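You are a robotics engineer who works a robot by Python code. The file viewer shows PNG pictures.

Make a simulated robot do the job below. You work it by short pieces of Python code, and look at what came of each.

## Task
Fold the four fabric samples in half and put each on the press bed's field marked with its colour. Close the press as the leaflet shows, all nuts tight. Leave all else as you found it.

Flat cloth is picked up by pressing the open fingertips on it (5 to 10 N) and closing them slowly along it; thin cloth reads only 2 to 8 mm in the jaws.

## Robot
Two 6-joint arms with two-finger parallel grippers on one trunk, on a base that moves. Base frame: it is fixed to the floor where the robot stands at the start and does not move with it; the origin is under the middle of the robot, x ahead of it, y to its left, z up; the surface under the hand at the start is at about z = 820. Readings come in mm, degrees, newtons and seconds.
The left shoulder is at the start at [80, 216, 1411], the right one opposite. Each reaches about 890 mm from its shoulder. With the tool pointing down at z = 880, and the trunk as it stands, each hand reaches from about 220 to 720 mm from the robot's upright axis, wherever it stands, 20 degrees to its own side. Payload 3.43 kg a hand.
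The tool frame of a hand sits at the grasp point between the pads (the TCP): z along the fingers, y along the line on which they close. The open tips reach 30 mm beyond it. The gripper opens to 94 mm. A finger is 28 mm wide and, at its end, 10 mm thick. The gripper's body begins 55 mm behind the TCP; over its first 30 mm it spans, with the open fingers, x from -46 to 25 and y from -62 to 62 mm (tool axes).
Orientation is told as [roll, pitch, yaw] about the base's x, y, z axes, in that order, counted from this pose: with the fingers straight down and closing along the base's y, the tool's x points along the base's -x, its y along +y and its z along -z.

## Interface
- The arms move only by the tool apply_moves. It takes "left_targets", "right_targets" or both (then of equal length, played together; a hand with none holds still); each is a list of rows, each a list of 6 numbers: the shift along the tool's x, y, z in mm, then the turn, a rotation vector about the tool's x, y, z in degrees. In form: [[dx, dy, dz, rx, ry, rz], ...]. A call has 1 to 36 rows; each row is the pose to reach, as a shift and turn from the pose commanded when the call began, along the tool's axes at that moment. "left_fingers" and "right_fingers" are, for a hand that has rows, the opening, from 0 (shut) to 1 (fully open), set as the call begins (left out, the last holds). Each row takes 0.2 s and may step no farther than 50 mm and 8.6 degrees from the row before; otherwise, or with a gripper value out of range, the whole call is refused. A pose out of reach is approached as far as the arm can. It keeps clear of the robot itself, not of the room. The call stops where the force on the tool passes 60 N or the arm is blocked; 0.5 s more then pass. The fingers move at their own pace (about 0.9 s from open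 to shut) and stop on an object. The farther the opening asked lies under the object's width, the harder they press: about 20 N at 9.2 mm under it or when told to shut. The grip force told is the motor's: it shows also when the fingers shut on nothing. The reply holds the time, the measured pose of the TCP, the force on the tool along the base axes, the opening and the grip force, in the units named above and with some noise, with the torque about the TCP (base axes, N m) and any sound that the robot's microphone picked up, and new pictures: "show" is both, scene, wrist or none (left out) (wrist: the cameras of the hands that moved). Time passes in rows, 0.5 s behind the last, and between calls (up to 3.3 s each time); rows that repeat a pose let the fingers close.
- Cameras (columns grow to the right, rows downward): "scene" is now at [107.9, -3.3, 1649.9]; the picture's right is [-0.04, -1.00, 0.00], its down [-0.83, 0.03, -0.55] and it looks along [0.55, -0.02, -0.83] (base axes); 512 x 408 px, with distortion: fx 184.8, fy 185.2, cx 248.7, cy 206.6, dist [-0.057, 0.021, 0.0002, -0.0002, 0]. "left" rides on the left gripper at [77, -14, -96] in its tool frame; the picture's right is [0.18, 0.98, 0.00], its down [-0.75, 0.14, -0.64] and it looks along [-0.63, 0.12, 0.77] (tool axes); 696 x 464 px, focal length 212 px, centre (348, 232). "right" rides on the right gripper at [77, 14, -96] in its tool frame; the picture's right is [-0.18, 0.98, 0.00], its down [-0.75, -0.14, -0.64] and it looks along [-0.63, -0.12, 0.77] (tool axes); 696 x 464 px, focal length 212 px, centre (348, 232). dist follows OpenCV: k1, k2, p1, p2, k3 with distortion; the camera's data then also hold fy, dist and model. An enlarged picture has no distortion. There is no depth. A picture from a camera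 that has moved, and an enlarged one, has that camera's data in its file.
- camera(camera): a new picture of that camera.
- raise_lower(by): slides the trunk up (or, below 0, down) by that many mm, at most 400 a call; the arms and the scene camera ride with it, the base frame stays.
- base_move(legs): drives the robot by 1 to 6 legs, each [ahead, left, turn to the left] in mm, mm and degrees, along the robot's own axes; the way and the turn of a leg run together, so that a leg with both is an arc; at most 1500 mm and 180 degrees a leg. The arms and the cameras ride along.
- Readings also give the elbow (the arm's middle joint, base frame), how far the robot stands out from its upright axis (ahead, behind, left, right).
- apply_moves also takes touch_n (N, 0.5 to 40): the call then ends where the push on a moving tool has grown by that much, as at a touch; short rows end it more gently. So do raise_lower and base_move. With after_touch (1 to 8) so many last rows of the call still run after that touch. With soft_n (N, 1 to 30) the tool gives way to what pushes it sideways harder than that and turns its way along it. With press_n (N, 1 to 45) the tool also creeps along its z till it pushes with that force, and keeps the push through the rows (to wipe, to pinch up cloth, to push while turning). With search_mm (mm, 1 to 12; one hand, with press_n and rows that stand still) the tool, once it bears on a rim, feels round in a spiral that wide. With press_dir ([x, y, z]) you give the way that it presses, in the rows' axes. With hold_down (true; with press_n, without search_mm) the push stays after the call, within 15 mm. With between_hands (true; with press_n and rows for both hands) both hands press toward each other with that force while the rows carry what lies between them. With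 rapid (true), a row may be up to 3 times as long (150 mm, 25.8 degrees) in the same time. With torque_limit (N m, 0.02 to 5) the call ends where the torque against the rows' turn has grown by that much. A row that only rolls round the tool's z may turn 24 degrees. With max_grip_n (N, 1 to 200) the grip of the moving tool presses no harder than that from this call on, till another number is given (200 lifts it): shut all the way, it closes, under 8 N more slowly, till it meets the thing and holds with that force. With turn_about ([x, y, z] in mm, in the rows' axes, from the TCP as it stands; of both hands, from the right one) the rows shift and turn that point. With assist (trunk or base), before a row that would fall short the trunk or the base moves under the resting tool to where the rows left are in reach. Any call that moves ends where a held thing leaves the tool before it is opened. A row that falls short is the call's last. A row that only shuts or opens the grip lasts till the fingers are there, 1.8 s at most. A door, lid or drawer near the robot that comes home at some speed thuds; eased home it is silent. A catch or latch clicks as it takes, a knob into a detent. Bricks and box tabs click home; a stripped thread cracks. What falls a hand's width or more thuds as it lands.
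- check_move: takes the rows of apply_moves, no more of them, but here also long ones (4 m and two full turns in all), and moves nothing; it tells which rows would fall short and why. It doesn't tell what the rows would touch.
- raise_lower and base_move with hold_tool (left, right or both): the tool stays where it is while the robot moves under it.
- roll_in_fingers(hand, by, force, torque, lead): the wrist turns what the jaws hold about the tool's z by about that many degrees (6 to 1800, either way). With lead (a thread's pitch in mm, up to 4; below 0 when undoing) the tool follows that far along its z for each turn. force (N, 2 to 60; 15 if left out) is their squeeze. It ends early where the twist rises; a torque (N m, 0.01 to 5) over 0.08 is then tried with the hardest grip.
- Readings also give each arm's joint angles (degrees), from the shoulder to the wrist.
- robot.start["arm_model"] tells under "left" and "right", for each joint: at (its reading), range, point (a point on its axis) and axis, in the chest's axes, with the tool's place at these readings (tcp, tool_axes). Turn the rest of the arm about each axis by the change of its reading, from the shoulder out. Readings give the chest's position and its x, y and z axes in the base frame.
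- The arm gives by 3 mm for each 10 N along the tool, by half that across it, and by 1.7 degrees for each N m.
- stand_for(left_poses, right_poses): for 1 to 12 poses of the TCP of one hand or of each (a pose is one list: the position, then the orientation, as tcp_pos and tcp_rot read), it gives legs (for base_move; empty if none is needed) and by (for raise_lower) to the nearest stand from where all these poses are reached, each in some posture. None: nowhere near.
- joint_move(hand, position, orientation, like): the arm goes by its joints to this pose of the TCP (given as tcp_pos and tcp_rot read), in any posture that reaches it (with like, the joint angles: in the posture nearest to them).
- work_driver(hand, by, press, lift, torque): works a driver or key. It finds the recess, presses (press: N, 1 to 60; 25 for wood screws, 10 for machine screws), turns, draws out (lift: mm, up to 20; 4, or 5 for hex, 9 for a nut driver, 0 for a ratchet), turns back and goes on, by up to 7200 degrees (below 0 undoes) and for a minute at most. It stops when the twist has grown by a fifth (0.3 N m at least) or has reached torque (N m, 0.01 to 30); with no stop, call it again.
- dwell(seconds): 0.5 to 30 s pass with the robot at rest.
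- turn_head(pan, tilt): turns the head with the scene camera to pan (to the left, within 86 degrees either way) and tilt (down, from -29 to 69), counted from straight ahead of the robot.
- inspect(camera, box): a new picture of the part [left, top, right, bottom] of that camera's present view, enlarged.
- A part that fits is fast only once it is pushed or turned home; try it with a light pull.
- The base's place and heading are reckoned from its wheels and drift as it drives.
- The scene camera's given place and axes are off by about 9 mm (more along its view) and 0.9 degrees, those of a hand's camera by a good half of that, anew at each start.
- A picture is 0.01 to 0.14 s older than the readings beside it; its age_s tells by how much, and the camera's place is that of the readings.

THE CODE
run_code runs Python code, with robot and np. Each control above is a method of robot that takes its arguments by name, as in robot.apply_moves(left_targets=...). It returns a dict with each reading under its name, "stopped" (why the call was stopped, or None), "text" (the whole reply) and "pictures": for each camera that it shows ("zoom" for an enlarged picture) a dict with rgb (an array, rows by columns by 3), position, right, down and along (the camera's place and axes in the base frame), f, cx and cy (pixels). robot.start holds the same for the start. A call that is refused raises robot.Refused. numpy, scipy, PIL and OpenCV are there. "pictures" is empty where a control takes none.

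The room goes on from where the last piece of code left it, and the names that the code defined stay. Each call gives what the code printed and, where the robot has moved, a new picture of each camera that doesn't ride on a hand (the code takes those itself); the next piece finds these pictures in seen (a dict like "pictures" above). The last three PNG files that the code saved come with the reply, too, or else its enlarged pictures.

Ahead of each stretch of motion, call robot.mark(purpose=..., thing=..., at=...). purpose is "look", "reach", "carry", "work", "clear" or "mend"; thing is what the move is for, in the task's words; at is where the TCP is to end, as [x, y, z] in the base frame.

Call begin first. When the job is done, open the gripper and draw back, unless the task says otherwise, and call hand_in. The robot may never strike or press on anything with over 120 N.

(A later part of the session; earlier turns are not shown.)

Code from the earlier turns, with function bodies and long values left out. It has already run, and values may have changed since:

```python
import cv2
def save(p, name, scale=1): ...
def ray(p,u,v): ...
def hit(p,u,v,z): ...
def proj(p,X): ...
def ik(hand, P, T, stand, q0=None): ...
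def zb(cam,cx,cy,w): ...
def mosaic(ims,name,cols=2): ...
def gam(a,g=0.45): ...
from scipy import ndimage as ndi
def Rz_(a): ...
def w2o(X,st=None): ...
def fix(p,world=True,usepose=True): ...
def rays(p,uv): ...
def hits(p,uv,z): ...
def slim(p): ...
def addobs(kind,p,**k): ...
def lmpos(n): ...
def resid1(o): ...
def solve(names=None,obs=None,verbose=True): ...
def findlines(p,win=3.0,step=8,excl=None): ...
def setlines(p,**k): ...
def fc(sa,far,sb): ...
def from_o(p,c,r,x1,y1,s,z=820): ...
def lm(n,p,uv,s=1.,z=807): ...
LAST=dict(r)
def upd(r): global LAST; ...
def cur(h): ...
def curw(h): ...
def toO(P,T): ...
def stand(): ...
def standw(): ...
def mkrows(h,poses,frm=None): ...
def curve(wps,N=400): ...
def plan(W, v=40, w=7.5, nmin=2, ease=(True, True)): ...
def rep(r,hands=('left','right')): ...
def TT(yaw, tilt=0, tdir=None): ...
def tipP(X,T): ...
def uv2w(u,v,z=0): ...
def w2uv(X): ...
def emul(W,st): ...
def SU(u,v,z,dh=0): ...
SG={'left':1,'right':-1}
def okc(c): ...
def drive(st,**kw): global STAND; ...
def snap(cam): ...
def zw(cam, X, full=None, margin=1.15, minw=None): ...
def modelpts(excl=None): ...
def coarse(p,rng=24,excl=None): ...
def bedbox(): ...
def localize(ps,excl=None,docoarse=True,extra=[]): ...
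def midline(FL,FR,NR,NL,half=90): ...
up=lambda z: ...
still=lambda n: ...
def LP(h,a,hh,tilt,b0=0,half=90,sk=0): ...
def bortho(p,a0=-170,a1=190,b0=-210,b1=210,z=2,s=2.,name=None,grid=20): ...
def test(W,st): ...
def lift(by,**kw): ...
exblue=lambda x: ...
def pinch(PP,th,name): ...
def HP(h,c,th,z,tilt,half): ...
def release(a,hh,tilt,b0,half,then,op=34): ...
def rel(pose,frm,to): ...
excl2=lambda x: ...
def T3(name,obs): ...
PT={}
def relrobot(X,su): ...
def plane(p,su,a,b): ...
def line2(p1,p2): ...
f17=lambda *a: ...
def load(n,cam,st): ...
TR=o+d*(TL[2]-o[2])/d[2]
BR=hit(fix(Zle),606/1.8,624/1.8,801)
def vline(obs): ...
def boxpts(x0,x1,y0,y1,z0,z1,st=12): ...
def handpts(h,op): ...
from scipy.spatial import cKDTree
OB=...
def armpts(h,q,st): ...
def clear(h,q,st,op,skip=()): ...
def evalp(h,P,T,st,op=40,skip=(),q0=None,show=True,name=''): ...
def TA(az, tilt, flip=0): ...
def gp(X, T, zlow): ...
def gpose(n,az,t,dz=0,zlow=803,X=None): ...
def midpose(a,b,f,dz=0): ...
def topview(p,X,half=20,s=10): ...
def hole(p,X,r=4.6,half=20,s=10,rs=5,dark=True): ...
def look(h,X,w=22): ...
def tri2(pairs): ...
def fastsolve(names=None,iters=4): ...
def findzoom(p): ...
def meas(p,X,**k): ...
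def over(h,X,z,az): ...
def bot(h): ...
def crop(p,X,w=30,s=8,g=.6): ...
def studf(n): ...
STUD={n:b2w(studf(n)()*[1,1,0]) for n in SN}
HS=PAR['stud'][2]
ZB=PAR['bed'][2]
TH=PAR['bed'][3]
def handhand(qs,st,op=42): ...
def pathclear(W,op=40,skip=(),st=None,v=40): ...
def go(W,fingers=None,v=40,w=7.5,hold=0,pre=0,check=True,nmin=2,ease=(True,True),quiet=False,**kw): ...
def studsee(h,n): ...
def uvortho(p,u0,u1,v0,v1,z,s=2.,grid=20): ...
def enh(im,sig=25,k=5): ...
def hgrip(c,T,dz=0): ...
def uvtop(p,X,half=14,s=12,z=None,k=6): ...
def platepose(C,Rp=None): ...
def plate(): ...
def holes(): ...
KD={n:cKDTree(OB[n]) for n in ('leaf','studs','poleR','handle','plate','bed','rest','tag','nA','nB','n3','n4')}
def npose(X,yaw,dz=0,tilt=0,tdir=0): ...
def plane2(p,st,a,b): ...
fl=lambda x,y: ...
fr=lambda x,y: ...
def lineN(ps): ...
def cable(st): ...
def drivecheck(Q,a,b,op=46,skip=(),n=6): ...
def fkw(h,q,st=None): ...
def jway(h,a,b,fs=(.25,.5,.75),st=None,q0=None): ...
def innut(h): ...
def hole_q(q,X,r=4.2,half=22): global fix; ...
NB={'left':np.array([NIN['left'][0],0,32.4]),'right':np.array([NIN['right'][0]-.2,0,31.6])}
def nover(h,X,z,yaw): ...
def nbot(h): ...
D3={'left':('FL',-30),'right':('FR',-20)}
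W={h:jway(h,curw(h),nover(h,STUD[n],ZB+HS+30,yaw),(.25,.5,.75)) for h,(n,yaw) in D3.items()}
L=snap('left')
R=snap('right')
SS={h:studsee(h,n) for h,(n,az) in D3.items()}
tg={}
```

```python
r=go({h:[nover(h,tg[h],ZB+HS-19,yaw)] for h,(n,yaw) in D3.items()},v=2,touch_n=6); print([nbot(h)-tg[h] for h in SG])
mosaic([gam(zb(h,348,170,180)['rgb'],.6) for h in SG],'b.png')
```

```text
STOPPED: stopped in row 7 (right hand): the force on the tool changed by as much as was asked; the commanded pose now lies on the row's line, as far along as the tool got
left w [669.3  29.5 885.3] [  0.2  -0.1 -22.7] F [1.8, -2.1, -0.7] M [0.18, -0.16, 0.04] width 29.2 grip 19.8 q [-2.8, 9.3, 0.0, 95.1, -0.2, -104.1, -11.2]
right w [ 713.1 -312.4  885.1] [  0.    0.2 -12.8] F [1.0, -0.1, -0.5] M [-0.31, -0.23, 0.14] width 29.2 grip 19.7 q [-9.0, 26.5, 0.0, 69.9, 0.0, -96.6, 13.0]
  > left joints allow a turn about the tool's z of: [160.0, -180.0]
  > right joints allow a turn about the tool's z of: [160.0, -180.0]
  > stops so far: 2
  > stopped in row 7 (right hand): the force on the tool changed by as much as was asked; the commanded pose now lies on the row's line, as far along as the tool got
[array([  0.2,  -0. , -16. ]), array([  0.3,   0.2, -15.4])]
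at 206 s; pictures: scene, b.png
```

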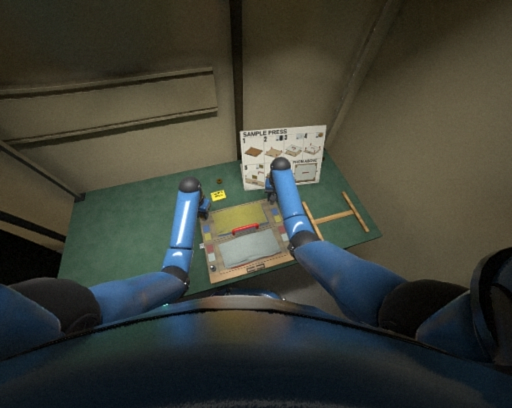

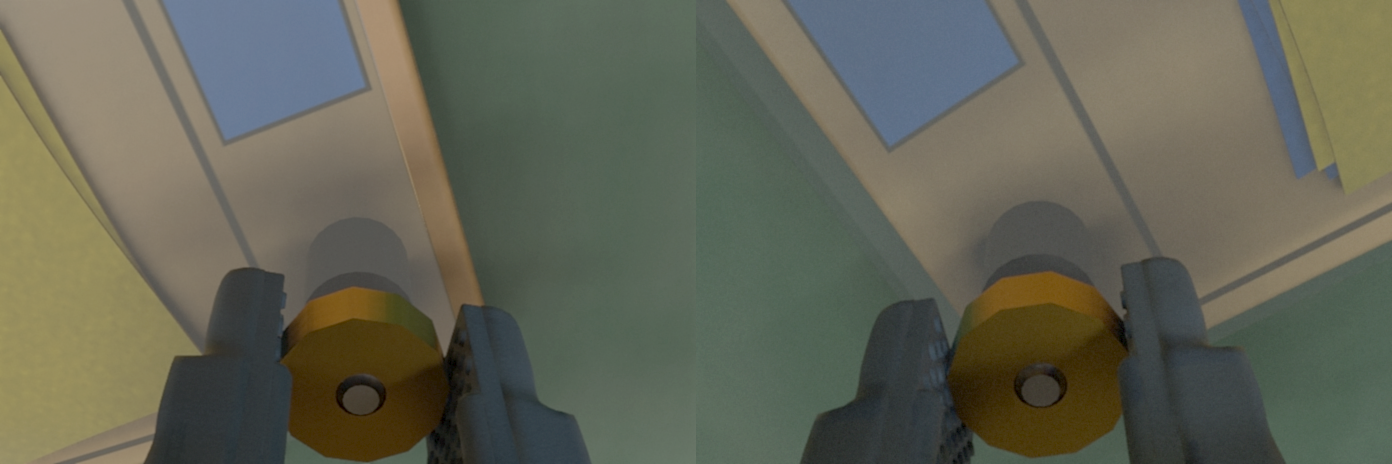

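```python
z0=curw('right')[0][2]
r=upd(robot.roll_in_fingers(hand='right',by=1440,force=15,torque=0.5,lead=1.25)); rep(r,['right']); print(curw('right')[0][2]-z0)
mosaic([gam(zb('right',348,170,180)['rgb'],.6),gam(zw('scene',STUD['FR']+boxpts(-40,40,-40,40,0,60,100))['rgb'],.7)],'b.png')
```

```text
STOPPED: it turns too hard, or the strokes slip, at about 0.40 N m
right w [ 711.3 -312.   883.2] [ -0.2   0.4 -21.1] F [-0.7, 1.4, -0.2] M [-0.3, 0.01, -0.06] width 45.2 grip 0.0 q [-9.0, 26.4, 0.0, 69.7, 0.0, -96.5, 21.4]
  > stops so far: 2
  > fingers rolled: 1119.0
  > strokes: 10
  > stopped: it turns too hard, or the strokes slip, at about 0.40 N m
-1.8999999999999773
at 264 s; pictures: scene, b.png
```

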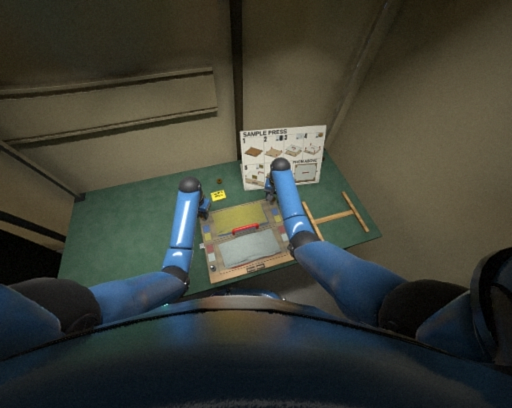

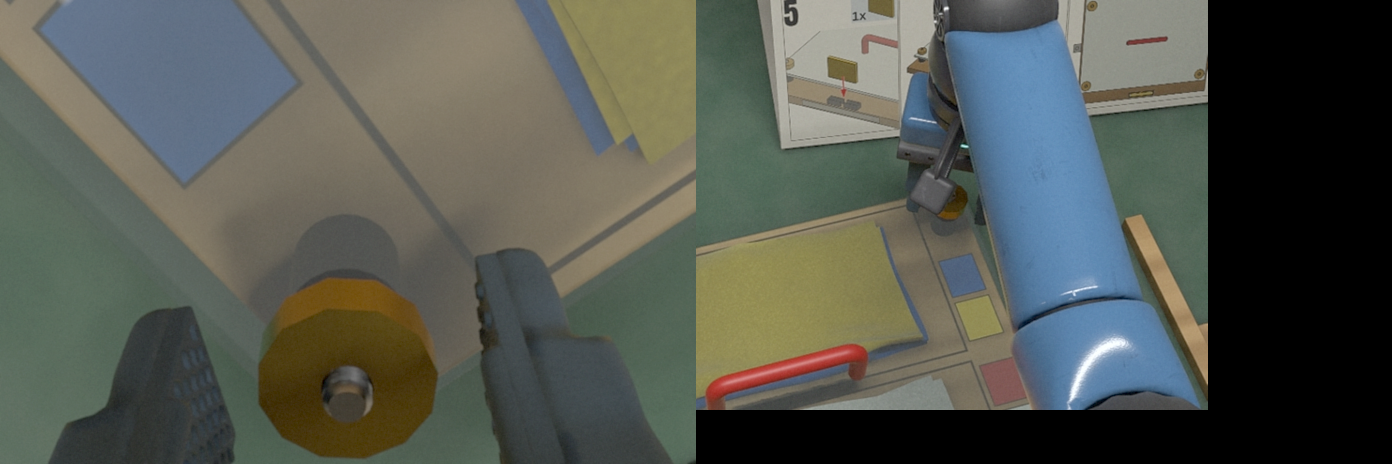

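```python
def nutheight(p,n,uvstud=None):
    q=fix(p); g=ndi.gaussian_filter(np.asarray(p['rgb']).astype(float),1.0)
    sat=(g[...,0]-g[...,2])/(g.sum(2)/3+10); lum=g.mean(2)
    best=[]
    for hh in np.arange(41,52,.2):
        Y=STUD[n]+up(hh); th=np.linspace(0,2*np.pi,96,endpoint=False)
        sc=-1
        for dx in np.arange(-1,1.01,.5):
          for dy in np.arange(-1,1.01,.5):
            a=proj(q,Y+[dx,dy,0]+15.2*np.c_[np.cos(th),np.sin(th),0*th]); b=proj(q,Y+[dx,dy,0]+14.2*np.c_[np.cos(th),np.sin(th),0*th])
            f=lambda u,im: ndi.map_coordinates(im,[u[:,1],u[:,0]],order=1)
            sc=max(sc,np.abs(f(a,sat)-f(b,sat)).mean())
        best.append((sc,hh))
    return max(best)
def axis_h(p,uv,ax):
    q=fix(p,usepose=False); d=ray(q,*uv); o=q['position']; t=((ax[:2]-o[:2])@d[:2])/(d[:2]@d[:2]); return (o+t*d)[2]-ZB
def nutview(h,n):
    z=zw(h,STUD[n]+boxpts(-17,17,-17,17,28,50,100),margin=1.05); return z
zR=nutview('right','FR'); zL=nutview('left','FL')
mosaic([gam(zL['rgb'],.6),gam(zR['rgb'],.6)],'a.png')
```

```text
at 264 s; pictures: a.png
```

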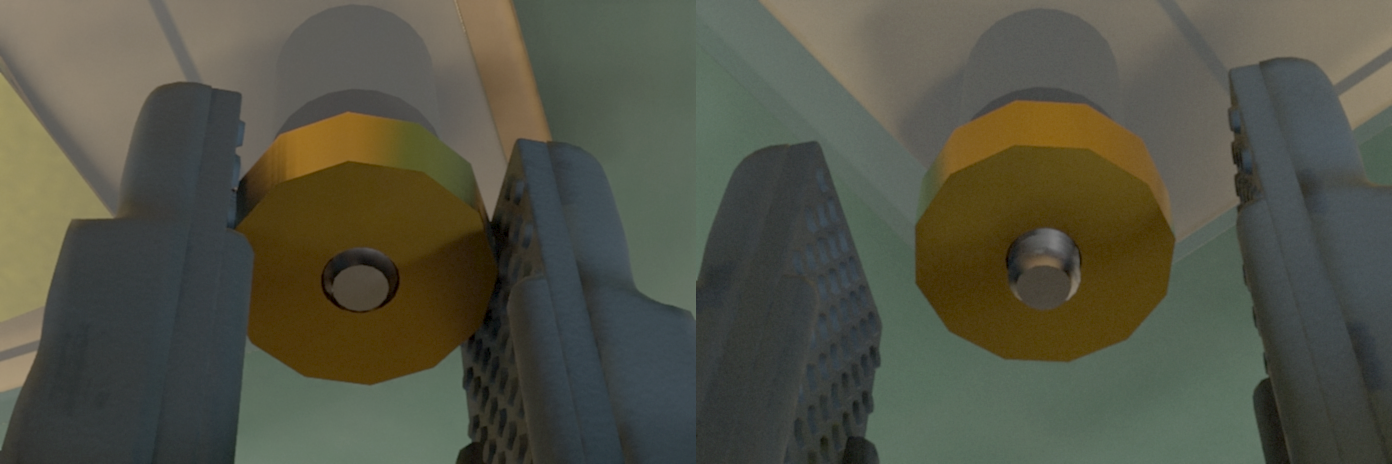

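```python
def protr(p,uvn,uvs):
    Xs=hit(fix(p,usepose=False),*uvs,ZB+HS); return HS-axis_h(p,uvn,Xs)
print('right protrusion',protr(zR,(347,260),(349,288)),'left',protr(zL,(360,279),(361,288)))
z0=curw('left')[0][2]
r=upd(robot.roll_in_fingers(hand='left',by=1440,force=15,torque=0.5,lead=1.25)); rep(r,['left']); print(curw('left')[0][2]-z0)
zL=nutview('left','FL'); zRs=zw('right',STUD['FR']+boxpts(-17,17,-17,17,28,50,100),margin=1.05)
mosaic([gam(zL['rgb'],.6),gam(zRs['rgb'],.6)],'a.png')
```

```text
right protrusion 5.462096589402144 left 1.6747177261633297
STOPPED: the twist at the wrist rose to the torque asked for
left w [670.1  30.2 880.7] [-0.1 -0.1 20.5] F [1.4, -0.9, 0.7] M [0.27, 0.14, 0.11] width 45.6 grip 0.0 q [-2.6, 9.4, 0.0, 94.0, 0.0, -103.3, 31.9]
  > stops so far: 2
  > fingers rolled: 1261.0
  > strokes: 11
  > stopped: the twist at the wrist rose to the torque asked for
-4.599999999999909
at 326 s; pictures: scene, a.png
```

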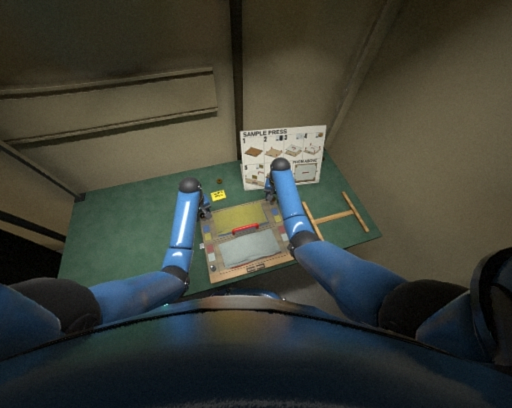

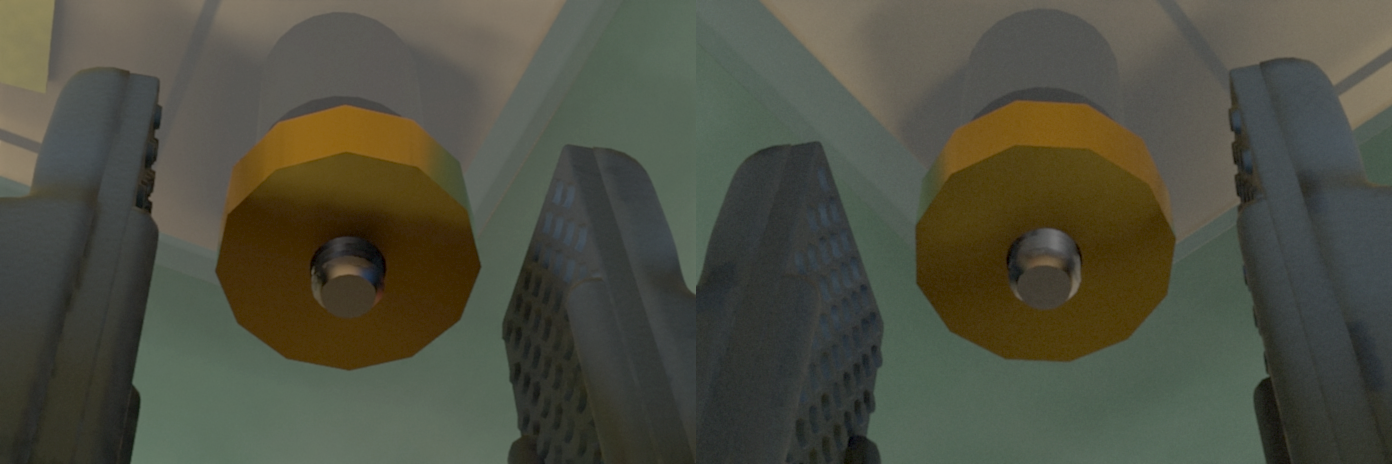

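```python
print('left protrusion',protr(zL,(348,269),(348,297)))
for n in ('FL','FR'): OB['nut'+n]=STUD[n]+boxpts(-15,15,-15,15,32,44,6); KD['nut'+n]=cKDTree(OB['nut'+n])
PT['n4']=np.array([981.3,-693,813.6])
stX2=SU(228,-157,1190,8); stX2h=(*stX2[:3],standw()[3]); print(cable(stX2),cable(stX2h))
A4=(14,37)
pre={'left':npose(PT['nB']+uv2w(-10,5),-30,70,6,-20),'right':gpose('n4',*A4,62,801.5)}
Q={h:evalp(h,*pre[h],stX2,op=46,name='pre')[0] for h in SG}
evalp('left',*npose(PT['nB'],-30,0),stX2,op=46,skip=('nB',)); evalp('right',*gpose('n4',*A4,0,801.5),stX2,op=46,skip=('n4',))
drivecheck(Q,stX2h,stX2,n=11)
print(emul({'left':[pre['left'],npose(PT['nB'],-30,0)],'right':[pre['right'],gpose('n4',*A4,0,801.5)]},stX2)['text'])
W0={h:[(curw(h)[0]+up(30),curw(h)[1]),(curw(h)[0]+up(72)+uv2w(25,0),TT(TH+(-5 if h=='left' else -25),14,TH-15))] for h in SG}
pathclear(W0,op=46,skip=('studs','nutFL','nutFR','plate')); print(emul(W0,standw())['text'])
Q0={h:ik(h,*W0[h][-1],standw(),LAST[h+'_joint angles'])[0] for h in SG}; drivecheck(Q0,standw(),stX2h,n=11)
```

```text
left protrusion 5.269184550595618
(44, 321) (16, 321)
pre left [ -29.   54.    0.   61.   -0. -109.   -9.] err 0.0 [('nB', 58), ('tag', 70), ('leaf', 74)]
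pre right [ 58.  56.   0.  48.  33. -86. -60.] err 0.0 [('leaf', 39), ('n4', 50), ('poleR', 58)]
 left [-30.  60.   0.  35.   0. -96.  -8.] err 0.0 [('tag', 44), ('leaf', 63), ('table', 88)]
 right [ 58.  55.   0.  39.  33. -78. -66.] err 0.0 [('table', 35), ('leaf', 49), ('poleR', 58)]
 drive left [('nB', (58, np.float64(1.0))), ('tag', (70, np.float64(1.0))), ('leaf', (74, np.float64(1.0))), ('plate', (97, np.float64(1.0)))]
 drive right [('leaf', (35, np.float64(0.8))), ('n4', (50, np.float64(1.0))), ('poleR', (58, np.float64(1.0))), ('table', (97, np.float64(1.0)))]
every row is in reach
left 6 [('bed', (47, 0)), ('handle', (98, 0)), ('tag', (99, 0)), ('table', (152, 0))] [  -2.    8.    0.  108.   -1. -102.   13.]
right 6 [('bed', (49, 0)), ('handle', (94, 0)), ('leaf', (107, 0)), ('rest', (139, 0))] [-10.  23.   0.  86.  -2. -96.  19.]
hand-hand (207, 0)
every row is in reach
 drive left [('studs', (55, np.float64(0.1))), ('nutFL', (57, np.float64(0.0))), ('plate', (70, np.float64(0.0))), ('bed', (100, np.float64(0.0)))]
 drive right [('leaf', (29, np.float64(0.7))), ('studs', (53, np.float64(0.0))), ('nutFR', (58, np.float64(0.0))), ('plate', (72, np.float64(0.1)))]
at 326 s; pictures: scene
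```

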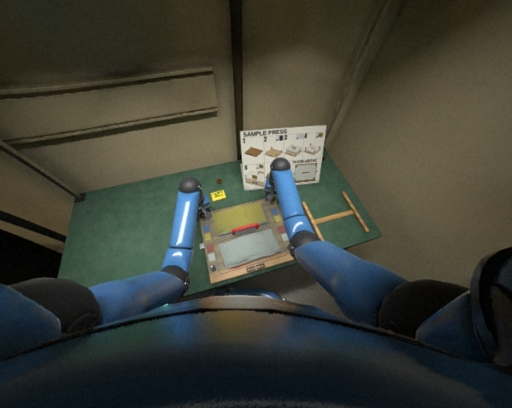

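```python
W0['right']=[(curw('right')[0]+up(30),curw('right')[1]),(curw('right')[0]+up(62)+uv2w(-12,-25),TT(TH-25,8,TH-15)),(uv2w(560,-600,985),TA(-20,28))]
W0['left']=[(curw('left')[0]+up(30),curw('left')[1]),(curw('left')[0]+up(58)+uv2w(12,-10),TT(TH+3,7,TH-15)),(uv2w(730,-210,975),TA(-35,16))]
pathclear(W0,op=46,skip=('studs','nutFL','nutFR','plate'))
Q0={h:ik(h,*W0[h][-1],standw(),LAST[h+'_joint angles'])[0] for h in SG}; drivecheck(Q0,standw(),stX2h,n=11)
print(handhand(Q0,standw()))
robot.mark(purpose='reach',thing='the last two nuts',at=list(map(float,w2o(gpose('n4',*A4,0,801.5)[0]))))
r=go(W0,v=38,quiet=True)
r=drive(stX2h)
S=snap('scene'); Zs=zw('scene',bedbox(),S)
localize([Zs],excl=excl2); print(cable(standw()),w2uv([*standw()[:2],0]))
Zn4=zw('scene',PT['n4']+boxpts(-30,30,-30,30,0,0,100),S); m0,rr,sc,im=meas(Zn4,PT['n4'],r=4.2,half=22); print(m0[1],rr,sc); mosaic([im,gam(Zn4['rgb'],.7)],'a.png')
```

```text
left 10 [('bed', (48, 0)), ('handle', (99, 0)), ('tag', (99, 0)), ('leaf', (135, 9))] [-16.  23.   0.  91.   1. -97.  -3.]
right 10 [('bed', (50, 0)), ('handle', (95, 0)), ('leaf', (108, 0)), ('rest', (130, 5))] [ 20.   9.   0. 110.   8. -91. -14.]
hand-hand (207, 0)
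 drive left [('plate', (95, np.float64(0.0))), ('bed', (123, np.float64(0.0))), ('nutFL', (129, np.float64(0.6))), ('leaf', (134, np.float64(0.1)))]
 drive right [('leaf', (19, np.float64(1.0))), ('nutFR', (117, np.float64(0.6))), ('studs', (120, np.float64(1.0))), ('plate', (125, np.float64(0.6)))]
301.475245444592
left w [802.2  89.4 976.5] [ -0.1 -16.2  -3.8] F [-0.2, 0.0, -0.1] M [0.28, -0.07, -0.06] width 45.6 grip 0.0 q [-16.0, 22.7, 0.0, 90.8, 1.0, -97.5, -2.7]
right w [ 859.1 -332.7  986. ] [ -0.  -28.1  11.3] F [-1.2, 0.9, 0.0] M [-0.29, -0.25, -0.12] width 45.2 grip 0.1 q [20.5, 8.8, 0.0, 109.7, 7.8, -91.5, -14.6]
  > stops so far: 2
stand [ 243.8 -127.8   15.1 1399.6] uv [ 225.9 -157.4    0. ] out [620.0, 390.0, 380.0, 400.0] [237.0, -134.4, 14.6]
coarse (np.float64(44.12606851285142), np.int64(0), np.int64(0), np.float64(0.0))
lines [113] stand [7.22, 8.29, 0.67] rms [0.06]
(18, 319) [ 225.8 -158.1    0. ]
[ 978.8 -696.6  813.6] 3.57 0.21349274081566558
at 330 s; pictures: scene, a.png
```

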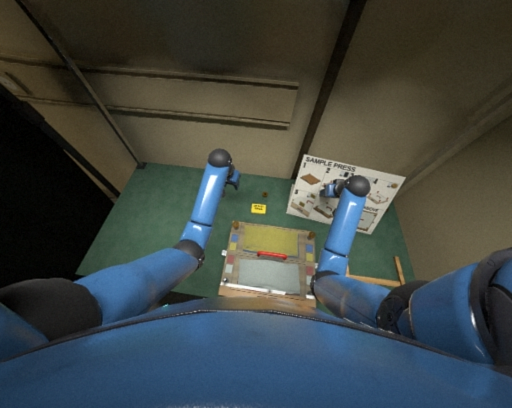

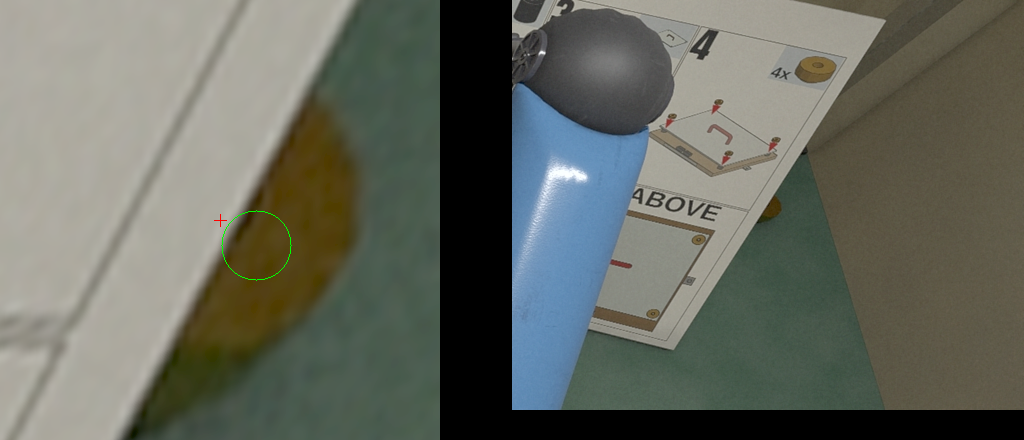

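```python
print(proj(fix(Zn4),[BR,TR]))
s=standw(); dz=s[3]-1190
e={h:(pre[h][0]+up(dz),pre[h][1]) for h in SG}
Pr,Tr=curw('right')
W={'right':[(Pr+np.array([-45,-40,45]),TA(-5,30)),(np.array([810,-560,1085.]),TA(0,35)),(np.array([885,-690,1100.]),TA(10,37)),e['right']],
   'left':jway('left',curw('left'),e['left'],(.2,.55,.85))}
pathclear(W,op=46); print(emul(W,s)['text'])
Q={h:ik(h,*e[h],s)[0] for h in SG}; drivecheck(Q,s,(*s[:3],1190),n=11)
```

```text
[[161.5 350.2]
 [373.9  22.3]]
right 15 [('leaf', (36, 0)), ('poleR', (58, 14)), ('studs', (117, 2)), ('plate', (135, 2))] [ 57.  56.   0.  48.  33. -86. -60.]
left 15 [('back', (117, 14)), ('leaf', (127, 14)), ('nutFL', (143, 0)), ('studs', (149, 0))] [ -29.   54.    0.   61.   -0. -109.   -9.]
hand-hand (275, 14)
every row is in reach
 drive left [('nB', (58, np.float64(1.0))), ('tag', (70, np.float64(1.0))), ('leaf', (74, np.float64(1.0))), ('plate', (99, np.float64(1.0)))]
 drive right [('leaf', (35, np.float64(0.8))), ('n4', (50, np.float64(1.0))), ('poleR', (58, np.float64(1.0))), ('table', (97, np.float64(1.0)))]
at 330 s; pictures: scene
```

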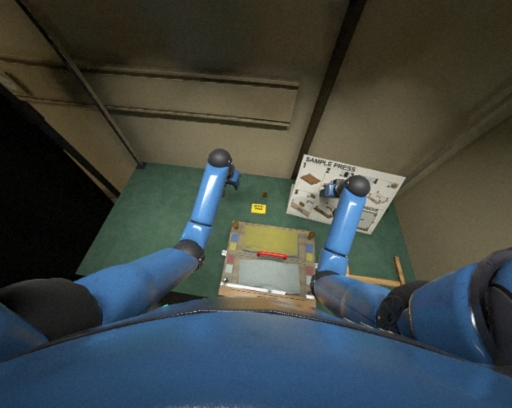

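```python
mid={'left':pre['left'],'right':(np.array([895,-700,915.]),TA(10,37))}
e={h:(mid[h][0]+up(dz),mid[h][1]) for h in SG}
W={'right':[(Pr+np.array([-45,-45,50]),TA(-5,30)),(np.array([815,-570,1100.]),TA(0,35)),e['right']],'left':jway('left',curw('left'),e['left'],(.25,.65))}
pathclear(W,op=46)
Q={h:ik(h,*e[h],s)[0] for h in SG}; drivecheck(Q,s,(*s[:3],1190),n=11)
print('wrist',w2uv(e['right'][0]-205*e['right'][1][:,2]))
```

```text
right 13 [('leaf', (36, 0)), ('studs', (117, 2)), ('poleR', (130, 12)), ('plate', (135, 1))] [ 62.  45.   0.  73.  33. -98. -53.]
left 13 [('back', (117, 12)), ('leaf', (127, 12)), ('nutFL', (144, 0)), ('studs', (151, 0))] [ -29.   54.    0.   61.   -0. -109.   -9.]
hand-hand (275, 12)
 drive left [('nB', (58, np.float64(1.0))), ('tag', (70, np.float64(1.0))), ('leaf', (74, np.float64(1.0))), ('plate', (99, np.float64(1.0)))]
 drive right [('leaf', (46, np.float64(0.9))), ('rest', (90, np.float64(1.0))), ('n4', (90, np.float64(1.0))), ('table', (104, np.float64(1.0)))]
wrist [ 678.5 -828.2 1288.3]
at 330 s; pictures: none, as the robot has not moved
```

```python
r=go(W,v=40,quiet=True)
r=lift(1190-standw()[3])
L=snap('left');R=snap('right')
ims=[]; M1={}
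for h,n in (('left','nB'),('right','n4')):
    z=look(h,PT[n],24); M1[h],rr,sc,im=meas(z,PT[n],r=4.2,half=22); print(n,M1[h][1],M1[h][1]-PT[n],rr,round(sc,2)); ims+=[im]
mosaic(ims,'b.png'); mosaic([gam(L['rgb'],.7),gam(R['rgb'],.7)],'a.png')
Ltag=zw('left',[[770,-10,805],[830,-10,805],[830,-95,805],[770,-95,805]],L,margin=1.3)
```

```text
left w [886.8 -55.2 901.6] [  0.9  -5.9 -22.8] F [-0.9, -1.9, -0.1] M [0.42, -0.14, 0.05] width 45.6 grip 0.1 q [-29.3, 53.9, 0.0, 60.8, 0.0, -108.7, -8.6]
right w [ 895.4 -699.9  915.2] [  0.1 -37.   17. ] F [-0.9, 0.6, -0.2] M [-0.23, -0.23, 0.05] width 45.2 grip 0.1 q [61.7, 45.0, 0.0, 73.4, 33.1, -98.3, -52.8]
  > stops so far: 2
chest [236.7, -132.2, 1190.4]
nB [898.1 -59.6 813.6] [-0.6 -0.3  0. ] 4.2 0.78
n4 [ 984.6 -691.3  813.6] [3.3 1.7 0. ] 4.2 0.77
at 337 s; pictures: scene, b.png, a.png
```

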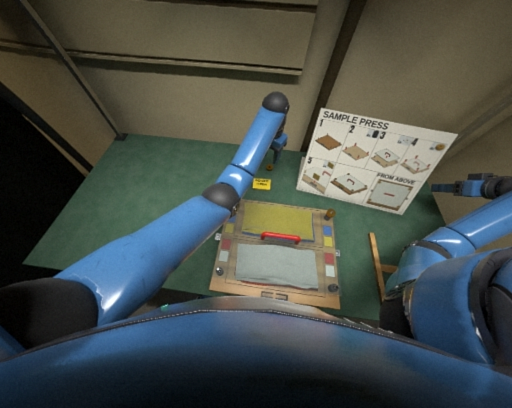

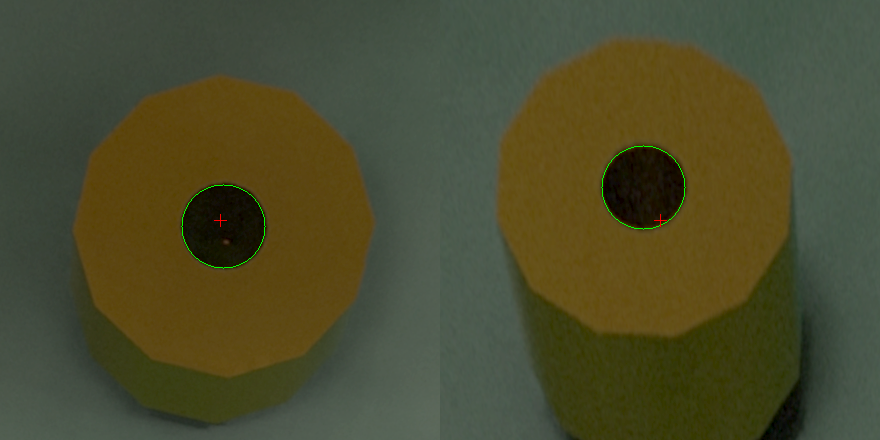

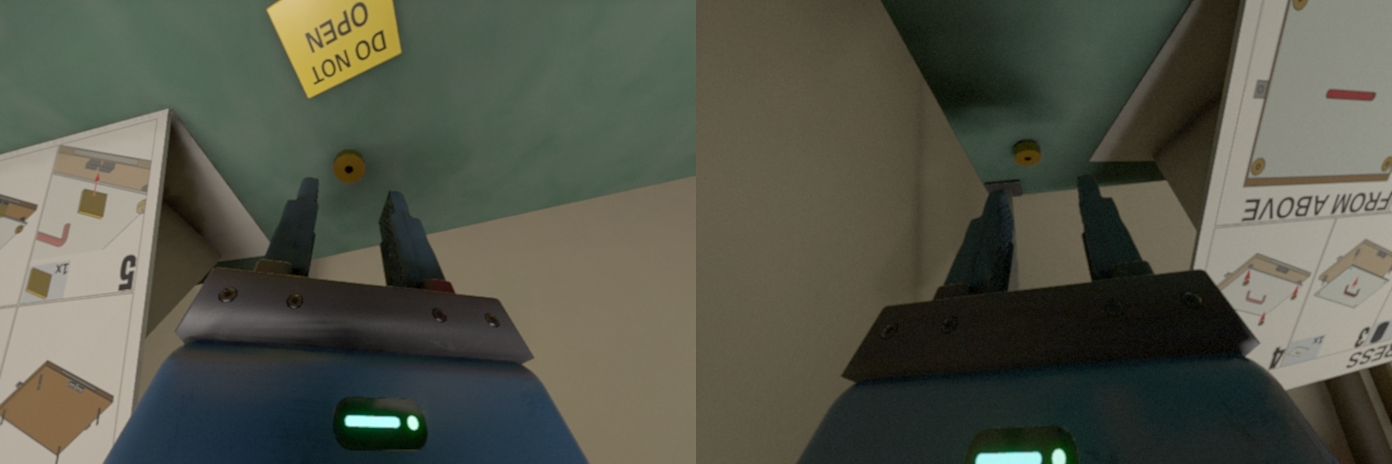

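```python
A4=(24-TH,37)
def cpose(X,az,t,zlow):
    T=TA(az,t); return np.array([X[0],X[1],zlow])+Rz_(TH+az)@np.array([-1.,0,0])-T@np.array([13.6*(1 if t>0 else 0),0,29.6]),T
X4=np.array([983.8,-691.7,813.6]); yB=-14-TH
W={'left':[npose(M1['left'][1]+[-.5,0,0],yB,32),npose(M1['left'][1]+[-.5,0,0],yB,0)],'right':[(cpose(X4,*A4,838)[0]+[-12,-3,0],TA(*A4)),cpose(X4,*A4,801.8)]}
pathclear(W,op=46,skip=('nB','n4'))
r=go(W,v=24)
ims=[]
z,q=innut('left'); zt=curw('left')[0][2]-813.9; Y,rr,sc,im=hole_q(q,[0,0,-zt]); dL=np.array([-Y[0],Y[1],zt]); print('left',dL,rr,sc); ims+=[im]
z=look('right',X4,24); m2=meas(z,X4,r=4.2,half=22); X,e_=tri2([M1['right'],m2[0]]); print('right',X,e_,m2[0][1],m2[1:3]); ims+=[m2[3],cv2.resize(gam(z['rgb'],.6),(660,440))]
P,T=curw('right'); print('corner',P+T@[13.6,0,29.6],'nut in tool',T.T@(X-P))
mosaic(ims,'a.png',3)
```

```text
left 5 [('tag', (48, 4)), ('leaf', (63, 2)), ('table', (88, 4)), ('back', (99, 4))] [-29.  60.   0.  36.   0. -96.   0.]
right 5 [('leaf', (35, 1)), ('table', (35, 4)), ('poleR', (47, 4)), ('rest', (98, 0))] [ 57.  59.   0.  30.  35. -75. -70.]
hand-hand (270, 2)
left w [897.8 -59.6 831.4] [ -0.2   0.  -14.2] F [-0.5, -0.4, 0.6] M [0.26, -0.23, 0.26] width 45.6 grip 0.0 q [-29.4, 59.6, 0.0, 36.7, 0.2, -96.2, 0.0]
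right w [ 976.8 -695.1  833.1] [ -0.2 -36.8  24.3] F [-1.3, 1.4, 1.4] M [-0.64, -0.04, 0.0] width 45.2 grip 0.1 q [56.7, 59.3, 0.0, 30.3, 34.3, -75.2, -70.4]
  > left joints allow a turn about the tool's z of: [170.0, -170.0]
  > right joints allow a turn about the tool's z of: [240.0, -100.0]
  > stops so far: 2
left [-0.   0.2 17.5] 4.2 0.8125296100908095
right [ 984.9 -691.2  813.3] [0.06, 0.06] [ 984.2 -691.4  813.6] (np.float64(4.2), np.float64(0.8087241129671602))
corner [ 983.1 -692.4  801.3] nut in tool [ 4.6  0.3 21.2]
at 338 s; pictures: scene, a.png
```

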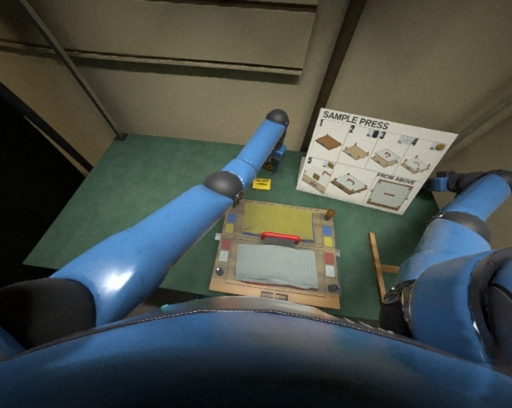

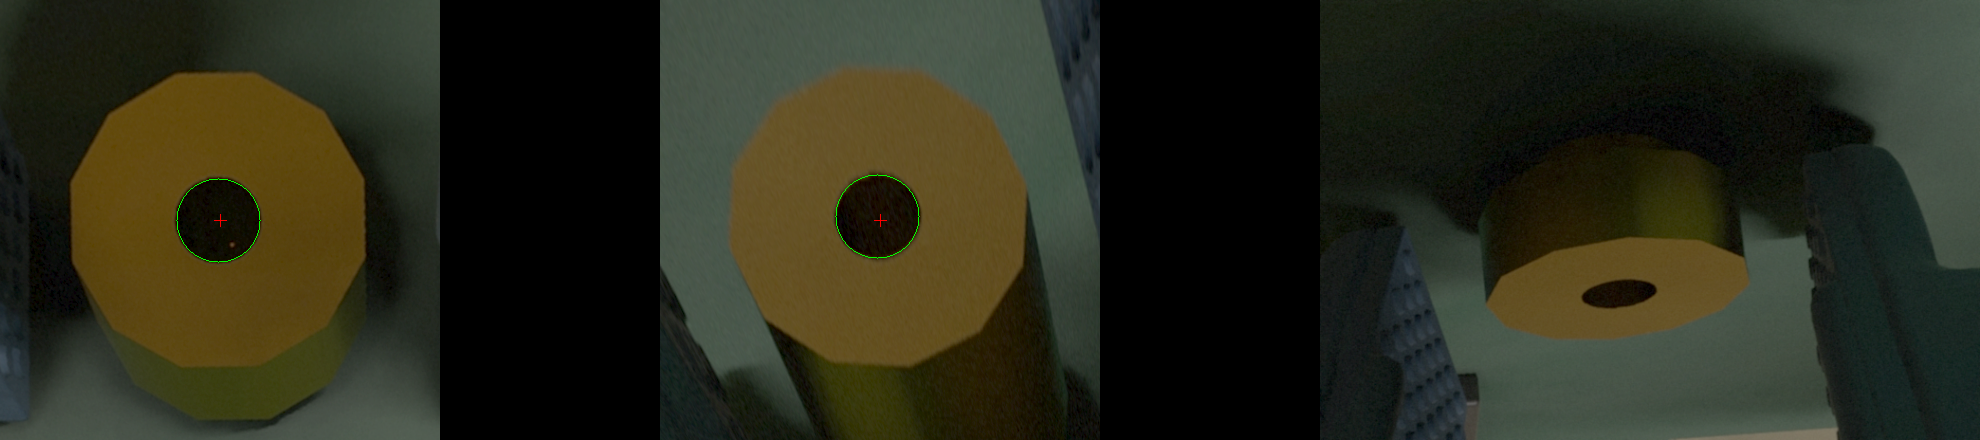

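```python
r=upd(robot.apply_moves(left_targets=still(2),right_targets=still(2),left_fingers=0,right_fingers=0)); rep(r)
ims=[]
z,q=innut('left'); zt=curw('left')[0][2]-813.9; Y,rr,sc,im=hole_q(q,[0,0,-zt]); NB['left']=np.array([-Y[0],0,curw('left')[0][2]-799.6]); print('left',NB['left'],Y); ims+=[im]
X4=np.array([984.7,-691.3,813.4]); z=look('right',X4,24); m2=meas(z,X4,r=4.2,half=22); print(m2[0][1],m2[1:3]); ims+=[m2[3],cv2.resize(gam(z['rgb'],.6),(660,440))]; z4a=z
P,T=curw('right'); T4=T; N4top=T.T@(m2[0][1]-P); N4ax=T.T@np.array([0,0,1.]); N4bot=N4top-14*N4ax; print(N4top,N4bot)
mosaic(ims,'a.png',3)
def over4(X,z,az): 
    T=Rz_(az-A4[0])@T4; return np.array([X[0],X[1],z])-T@N4bot,T
for st in (SU(25,-65,1420,-5),SU(40,-65,1420,-10),SU(25,-65,1420,0)):
  for az in (0,30):
    Wt={'left':[nover('left',STUD['NL'],ZB+z,-30) for z in (HS+30,28)],'right':[over4(STUD['NR'],ZB+z,az) for z in (HS+30,33)]}
    print(np.array(st),az,emul(Wt,st)['text'][:150], emul({'right':[npose(STUD['NR'],az,52)]},st)['text'][:150])
    evalp('right',*Wt['right'][1],st,op=46); evalp('left',*Wt['left'][0],st)
```

```text
left w [897.4 -59.2 831.9] [  0.2   0.2 -14.2] F [-1.3, -1.3, 1.4] M [0.43, -0.05, 0.11] width 28.2 grip 20.3 q [-29.4, 59.8, 0.0, 36.2, -0.1, -96.2, 0.0]
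right w [ 976.8 -694.4  832.5] [ -0.2 -36.8  24.3] F [-0.8, 1.1, 1.2] M [-0.56, -0.02, -0.05] width 28.4 grip 20.1 q [56.6, 59.2, 0.0, 30.3, 34.2, -75.1, -70.4]
  > left joints allow a turn about the tool's z of: [170.0, -170.0]
  > right joints allow a turn about the tool's z of: [240.0, -100.0]
  > stops so far: 2
left [-0.6  0.  32.3] [  0.6  -0.4 -18. ]
[ 985.2 -691.2  813.4] (np.float64(4.2), np.float64(0.8229676868383357))
[ 4.3 -0.4 20.7] [12.7 -0.4 31.9]
[  33.   -61.3    2.2 1420. ] 0 every row is in reach every row is in reach
 right [ 23. -19.   0. 113.  19. -62. -32.] err 0.0 [('plate', 4), ('studs', 18), ('bed', 34)]
 left [ -28.    2.    0.  108.    0. -110.    3.] err 0.0 [('studs', 35), ('plate', 52), ('bed', 82)]
[  33.   -61.3    2.2 1420. ] 30 every row is in reach every row is in reach
 right [ 33. -11.   0. 106.  34. -81. -69.] err 0.0 [('plate', 5), ('studs', 17), ('bed', 34)]
 left [ -28.    2.    0.  108.    0. -110.    3.] err 0.0 [('studs', 35), ('plate', 52), ('bed', 82)]
[  47.8  -59.5   -2.8 1420. ] 0 every row is in reach every row is in reach
 right [ 17. -18.   0. 112.  18. -61. -31.] err 0.0 [('plate', 4), ('studs', 18), ('bed', 34)]
 left [ -25.   -3.    0.  114.    0. -111.    5.] err 0.0 [('studs', 35), ('plate', 52), ('bed', 82)]
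[  47.8  -59.5   -2.8 1420. ] 30 every row is in reach every row is in reach
 right [ 27. -10.   0. 106.  34. -81. -68.] err 0.0 [('plate', 5), ('studs', 17), ('bed', 34)]
 left [ -25.   -3.    0.  114.    0. -111.    5.] err 0.0 [('studs', 35), ('plate', 52), ('bed', 82)]
[  33.   -61.3    7.2 1420. ] 0 right hand would fall short: row 1, 2 (row 1: the arm would meet the robot's body; short by 36.0 mm and 1.0 degrees; the last pose is in reach with th every row is in reach
 right [ 32. -21.   0. 114.  21. -62. -36.] err 0.0 [('plate', 4), ('studs', 18), ('bed', 34)]
 left [ -32.    5.    0.  104.    0. -110.    3.] err 0.0 [('studs', 35), ('plate', 52), ('bed', 82)]
[  33.   -61.3    7.2 1420. ] 30 every row is in reach every row is in reach
 right [ 41. -12.   0. 107.  35. -83. -72.] err 0.0 [('plate', 5), ('studs', 17), ('bed', 34)]
 left [ -32.    5.    0.  104.    0. -110.    3.] err 0.0 [('studs', 35), ('plate', 52), ('bed', 82)]
at 340 s; pictures: scene, a.png
```

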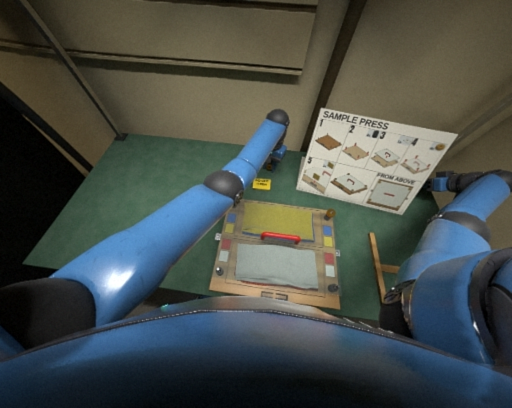

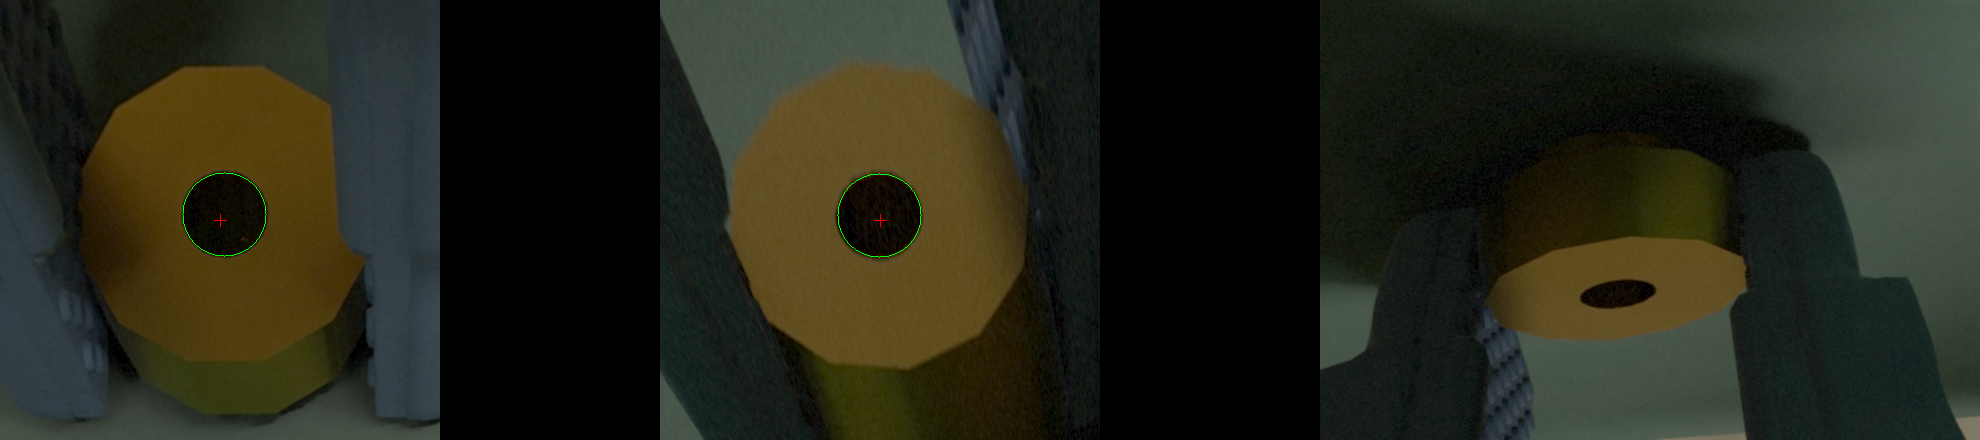

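```python
for n in ('nB','n4'): KD.pop(n)
stQ3=SU(38,-65,1190,-8)
Pl,Tl=curw('left'); Pr,Tr=curw('right')
W={'left':[(Pl+up(30),Tl),(Pl+up(70)+uv2w(-20,10),TT(TH+yB,8,TH-20)),(Pl+up(108)+uv2w(-45,25),TT(TH+yB,17,TH-20))],
   'right':[(Pr+[-6,-2,28],Tr),(np.array([900,-702,905.]),Tr),(np.array([760,-660,935.]),Rz_(-10)@Tr)]}
pathclear(W,op=30)
Q={h:ik(h,*W[h][-1],standw(),LAST[h+'_joint angles'])[0] for h in SG}; drivecheck(Q,standw(),stQ3,op=30,n=11)
print(emul(W,standw())['text'])
for h in SG: print(h,[w2uv(x) for x in armpts(h,Q[h],stQ3)[2][[11,29,35],:3]])
```

```text
left 9 [('plate', (47, 8)), ('tag', (48, 0)), ('leaf', (64, 0)), ('studs', (77, 8))] [ -29.   44.    0.   87.   -0. -114.   -0.]
right 9 [('rest', (22, 8)), ('table', (36, 8)), ('leaf', (39, 2)), ('poleR', (51, 0))] [  70.   29.    0.  107.   38. -115.  -46.]
hand-hand (269, 0)
 drive left [('studs', (29, np.float64(0.7))), ('plate', (47, np.float64(0.8))), ('handle', (53, np.float64(1.0))), ('bed', (77, np.float64(1.0)))]
 drive right [('rest', (22, np.float64(0.0))), ('table', (36, np.float64(0.4))), ('plate', (72, np.float64(0.1))), ('studs', (76, np.float64(0.0)))]
every row is in reach
left [array([369. , -28.7, 954. ]), array([ 579.7, -186.3, 1135.5]), array([ 602.1, -202.7, 1044.7])]
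right [array([ 130.1, -495.3,  892.7]), array([ 180.8, -736.4, 1096.5]), array([ 237.3, -746.1, 1020.7])]
at 340 s; pictures: scene
```

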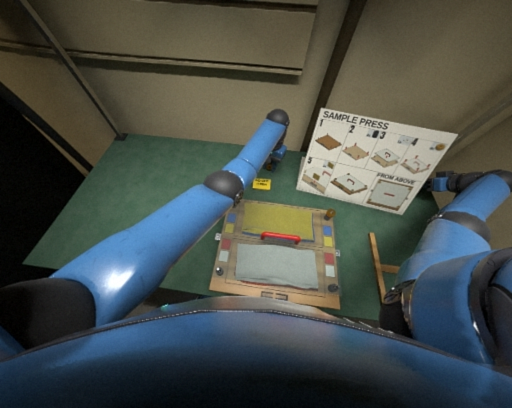

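```python
import inspect as _ins
print(standw()); print(curw('left')); print(curw('right'))
print(KD.keys()); print(OB.keys() if hasattr(OB,'keys') else type(OB))
print(STUD, NB, A4)
S=snap('scene'); L=snap('left'); R=snap('right')
save('S',S['rgb']) if False else None
```

```text
(np.float64(245.4842180977925), np.float64(-128.24326365242746), np.float64(15.163415275479439), 1190.4)
(array([897.4, -59.2, 831.9]), array([[-1. ,  0.2, -0. ],
       [ 0.2,  1. ,  0. ],
       [ 0. ,  0. , -1. ]]))
(array([ 976.8, -694.4,  832.5]), array([[-0.7, -0.4,  0.5],
       [-0.3,  0.9,  0.2],
       [-0.6, -0. , -0.8]]))
dict_keys(['leaf', 'studs', 'poleR', 'handle', 'plate', 'bed', 'rest', 'tag', 'nutFL', 'nutFR'])
dict_keys(['leaf', 'studs', 'poleR', 'handle', 'bed', 'cloth', 's_NR', 's_MR', 's_F', 's_L', 'nA', 'nB', 'n3', 'n4', 'plate', 'rest', 'tag', 'nutFL', 'nutFR'])
{'FL': array([669.9,  29. , 819.7]), 'FR': array([ 713.1, -312.4,  819.7]), 'NL': array([431.5,  -1.1, 819.7]), 'NR': array([ 474.7, -342.6,  819.7])} {'left': array([-0.6,  0. , 32.3]), 'right': array([ 0.7,  0. , 31.6])} (np.float64(16.787954019401184), 37)
at 340 s; pictures: none, as the robot has not moved
```

```python
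from PIL import Image
Image.fromarray(S['rgb']).resize((1024,816)).save('S.png'); Image.fromarray(L['rgb']).save('L.png'); Image.fromarray(R['rgb']).save('R.png')
for k in KD: 
    print(k, type(KD[k]), OB[k].shape, OB[k].min(0), OB[k].max(0))
```

```text
leaf <class 'scipy.spatial._ckdtree.cKDTree'> (5185, 3) [ 817.9 -611.4  801. ] [ 971.6 -188.8 1063.2]
studs <class 'scipy.spatial._ckdtree.cKDTree'> (468, 3) [ 427.5 -346.6  819.7] [717.1  33.  869.7]
poleR <class 'scipy.spatial._ckdtree.cKDTree'> (1136, 3) [1063. -727.  800.] [1093. -697. 1500.]
handle <class 'scipy.spatial._ckdtree.cKDTree'> (567, 3) [ 557.5 -219.2  849.7] [586.9 -94.5 897.7]
plate <class 'scipy.spatial._ckdtree.cKDTree'> (3360, 3) [ 410.4 -362.8  849.7] [733.9  49.1 849.7]
bed <class 'scipy.spatial._ckdtree.cKDTree'> (4116, 3) [ 373.2 -370.6  819.6] [747.2  53.6 819.6]
rest <class 'scipy.spatial._ckdtree.cKDTree'> (372, 3) [ 463.  -752.9  814. ] [ 732.5 -474.7  814. ]
tag <class 'scipy.spatial._ckdtree.cKDTree'> (126, 3) [772.6 -79.6 808. ] [830.8  -5.8 808. ]
nutFL <class 'scipy.spatial._ckdtree.cKDTree'> (108, 3) [654.9  14.  851.7] [684.9  44.  863.7]
nutFR <class 'scipy.spatial._ckdtree.cKDTree'> (108, 3) [ 698.1 -327.4  851.7] [ 728.1 -297.4  863.7]
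at 340 s; pictures: S.png, L.png, R.png
```

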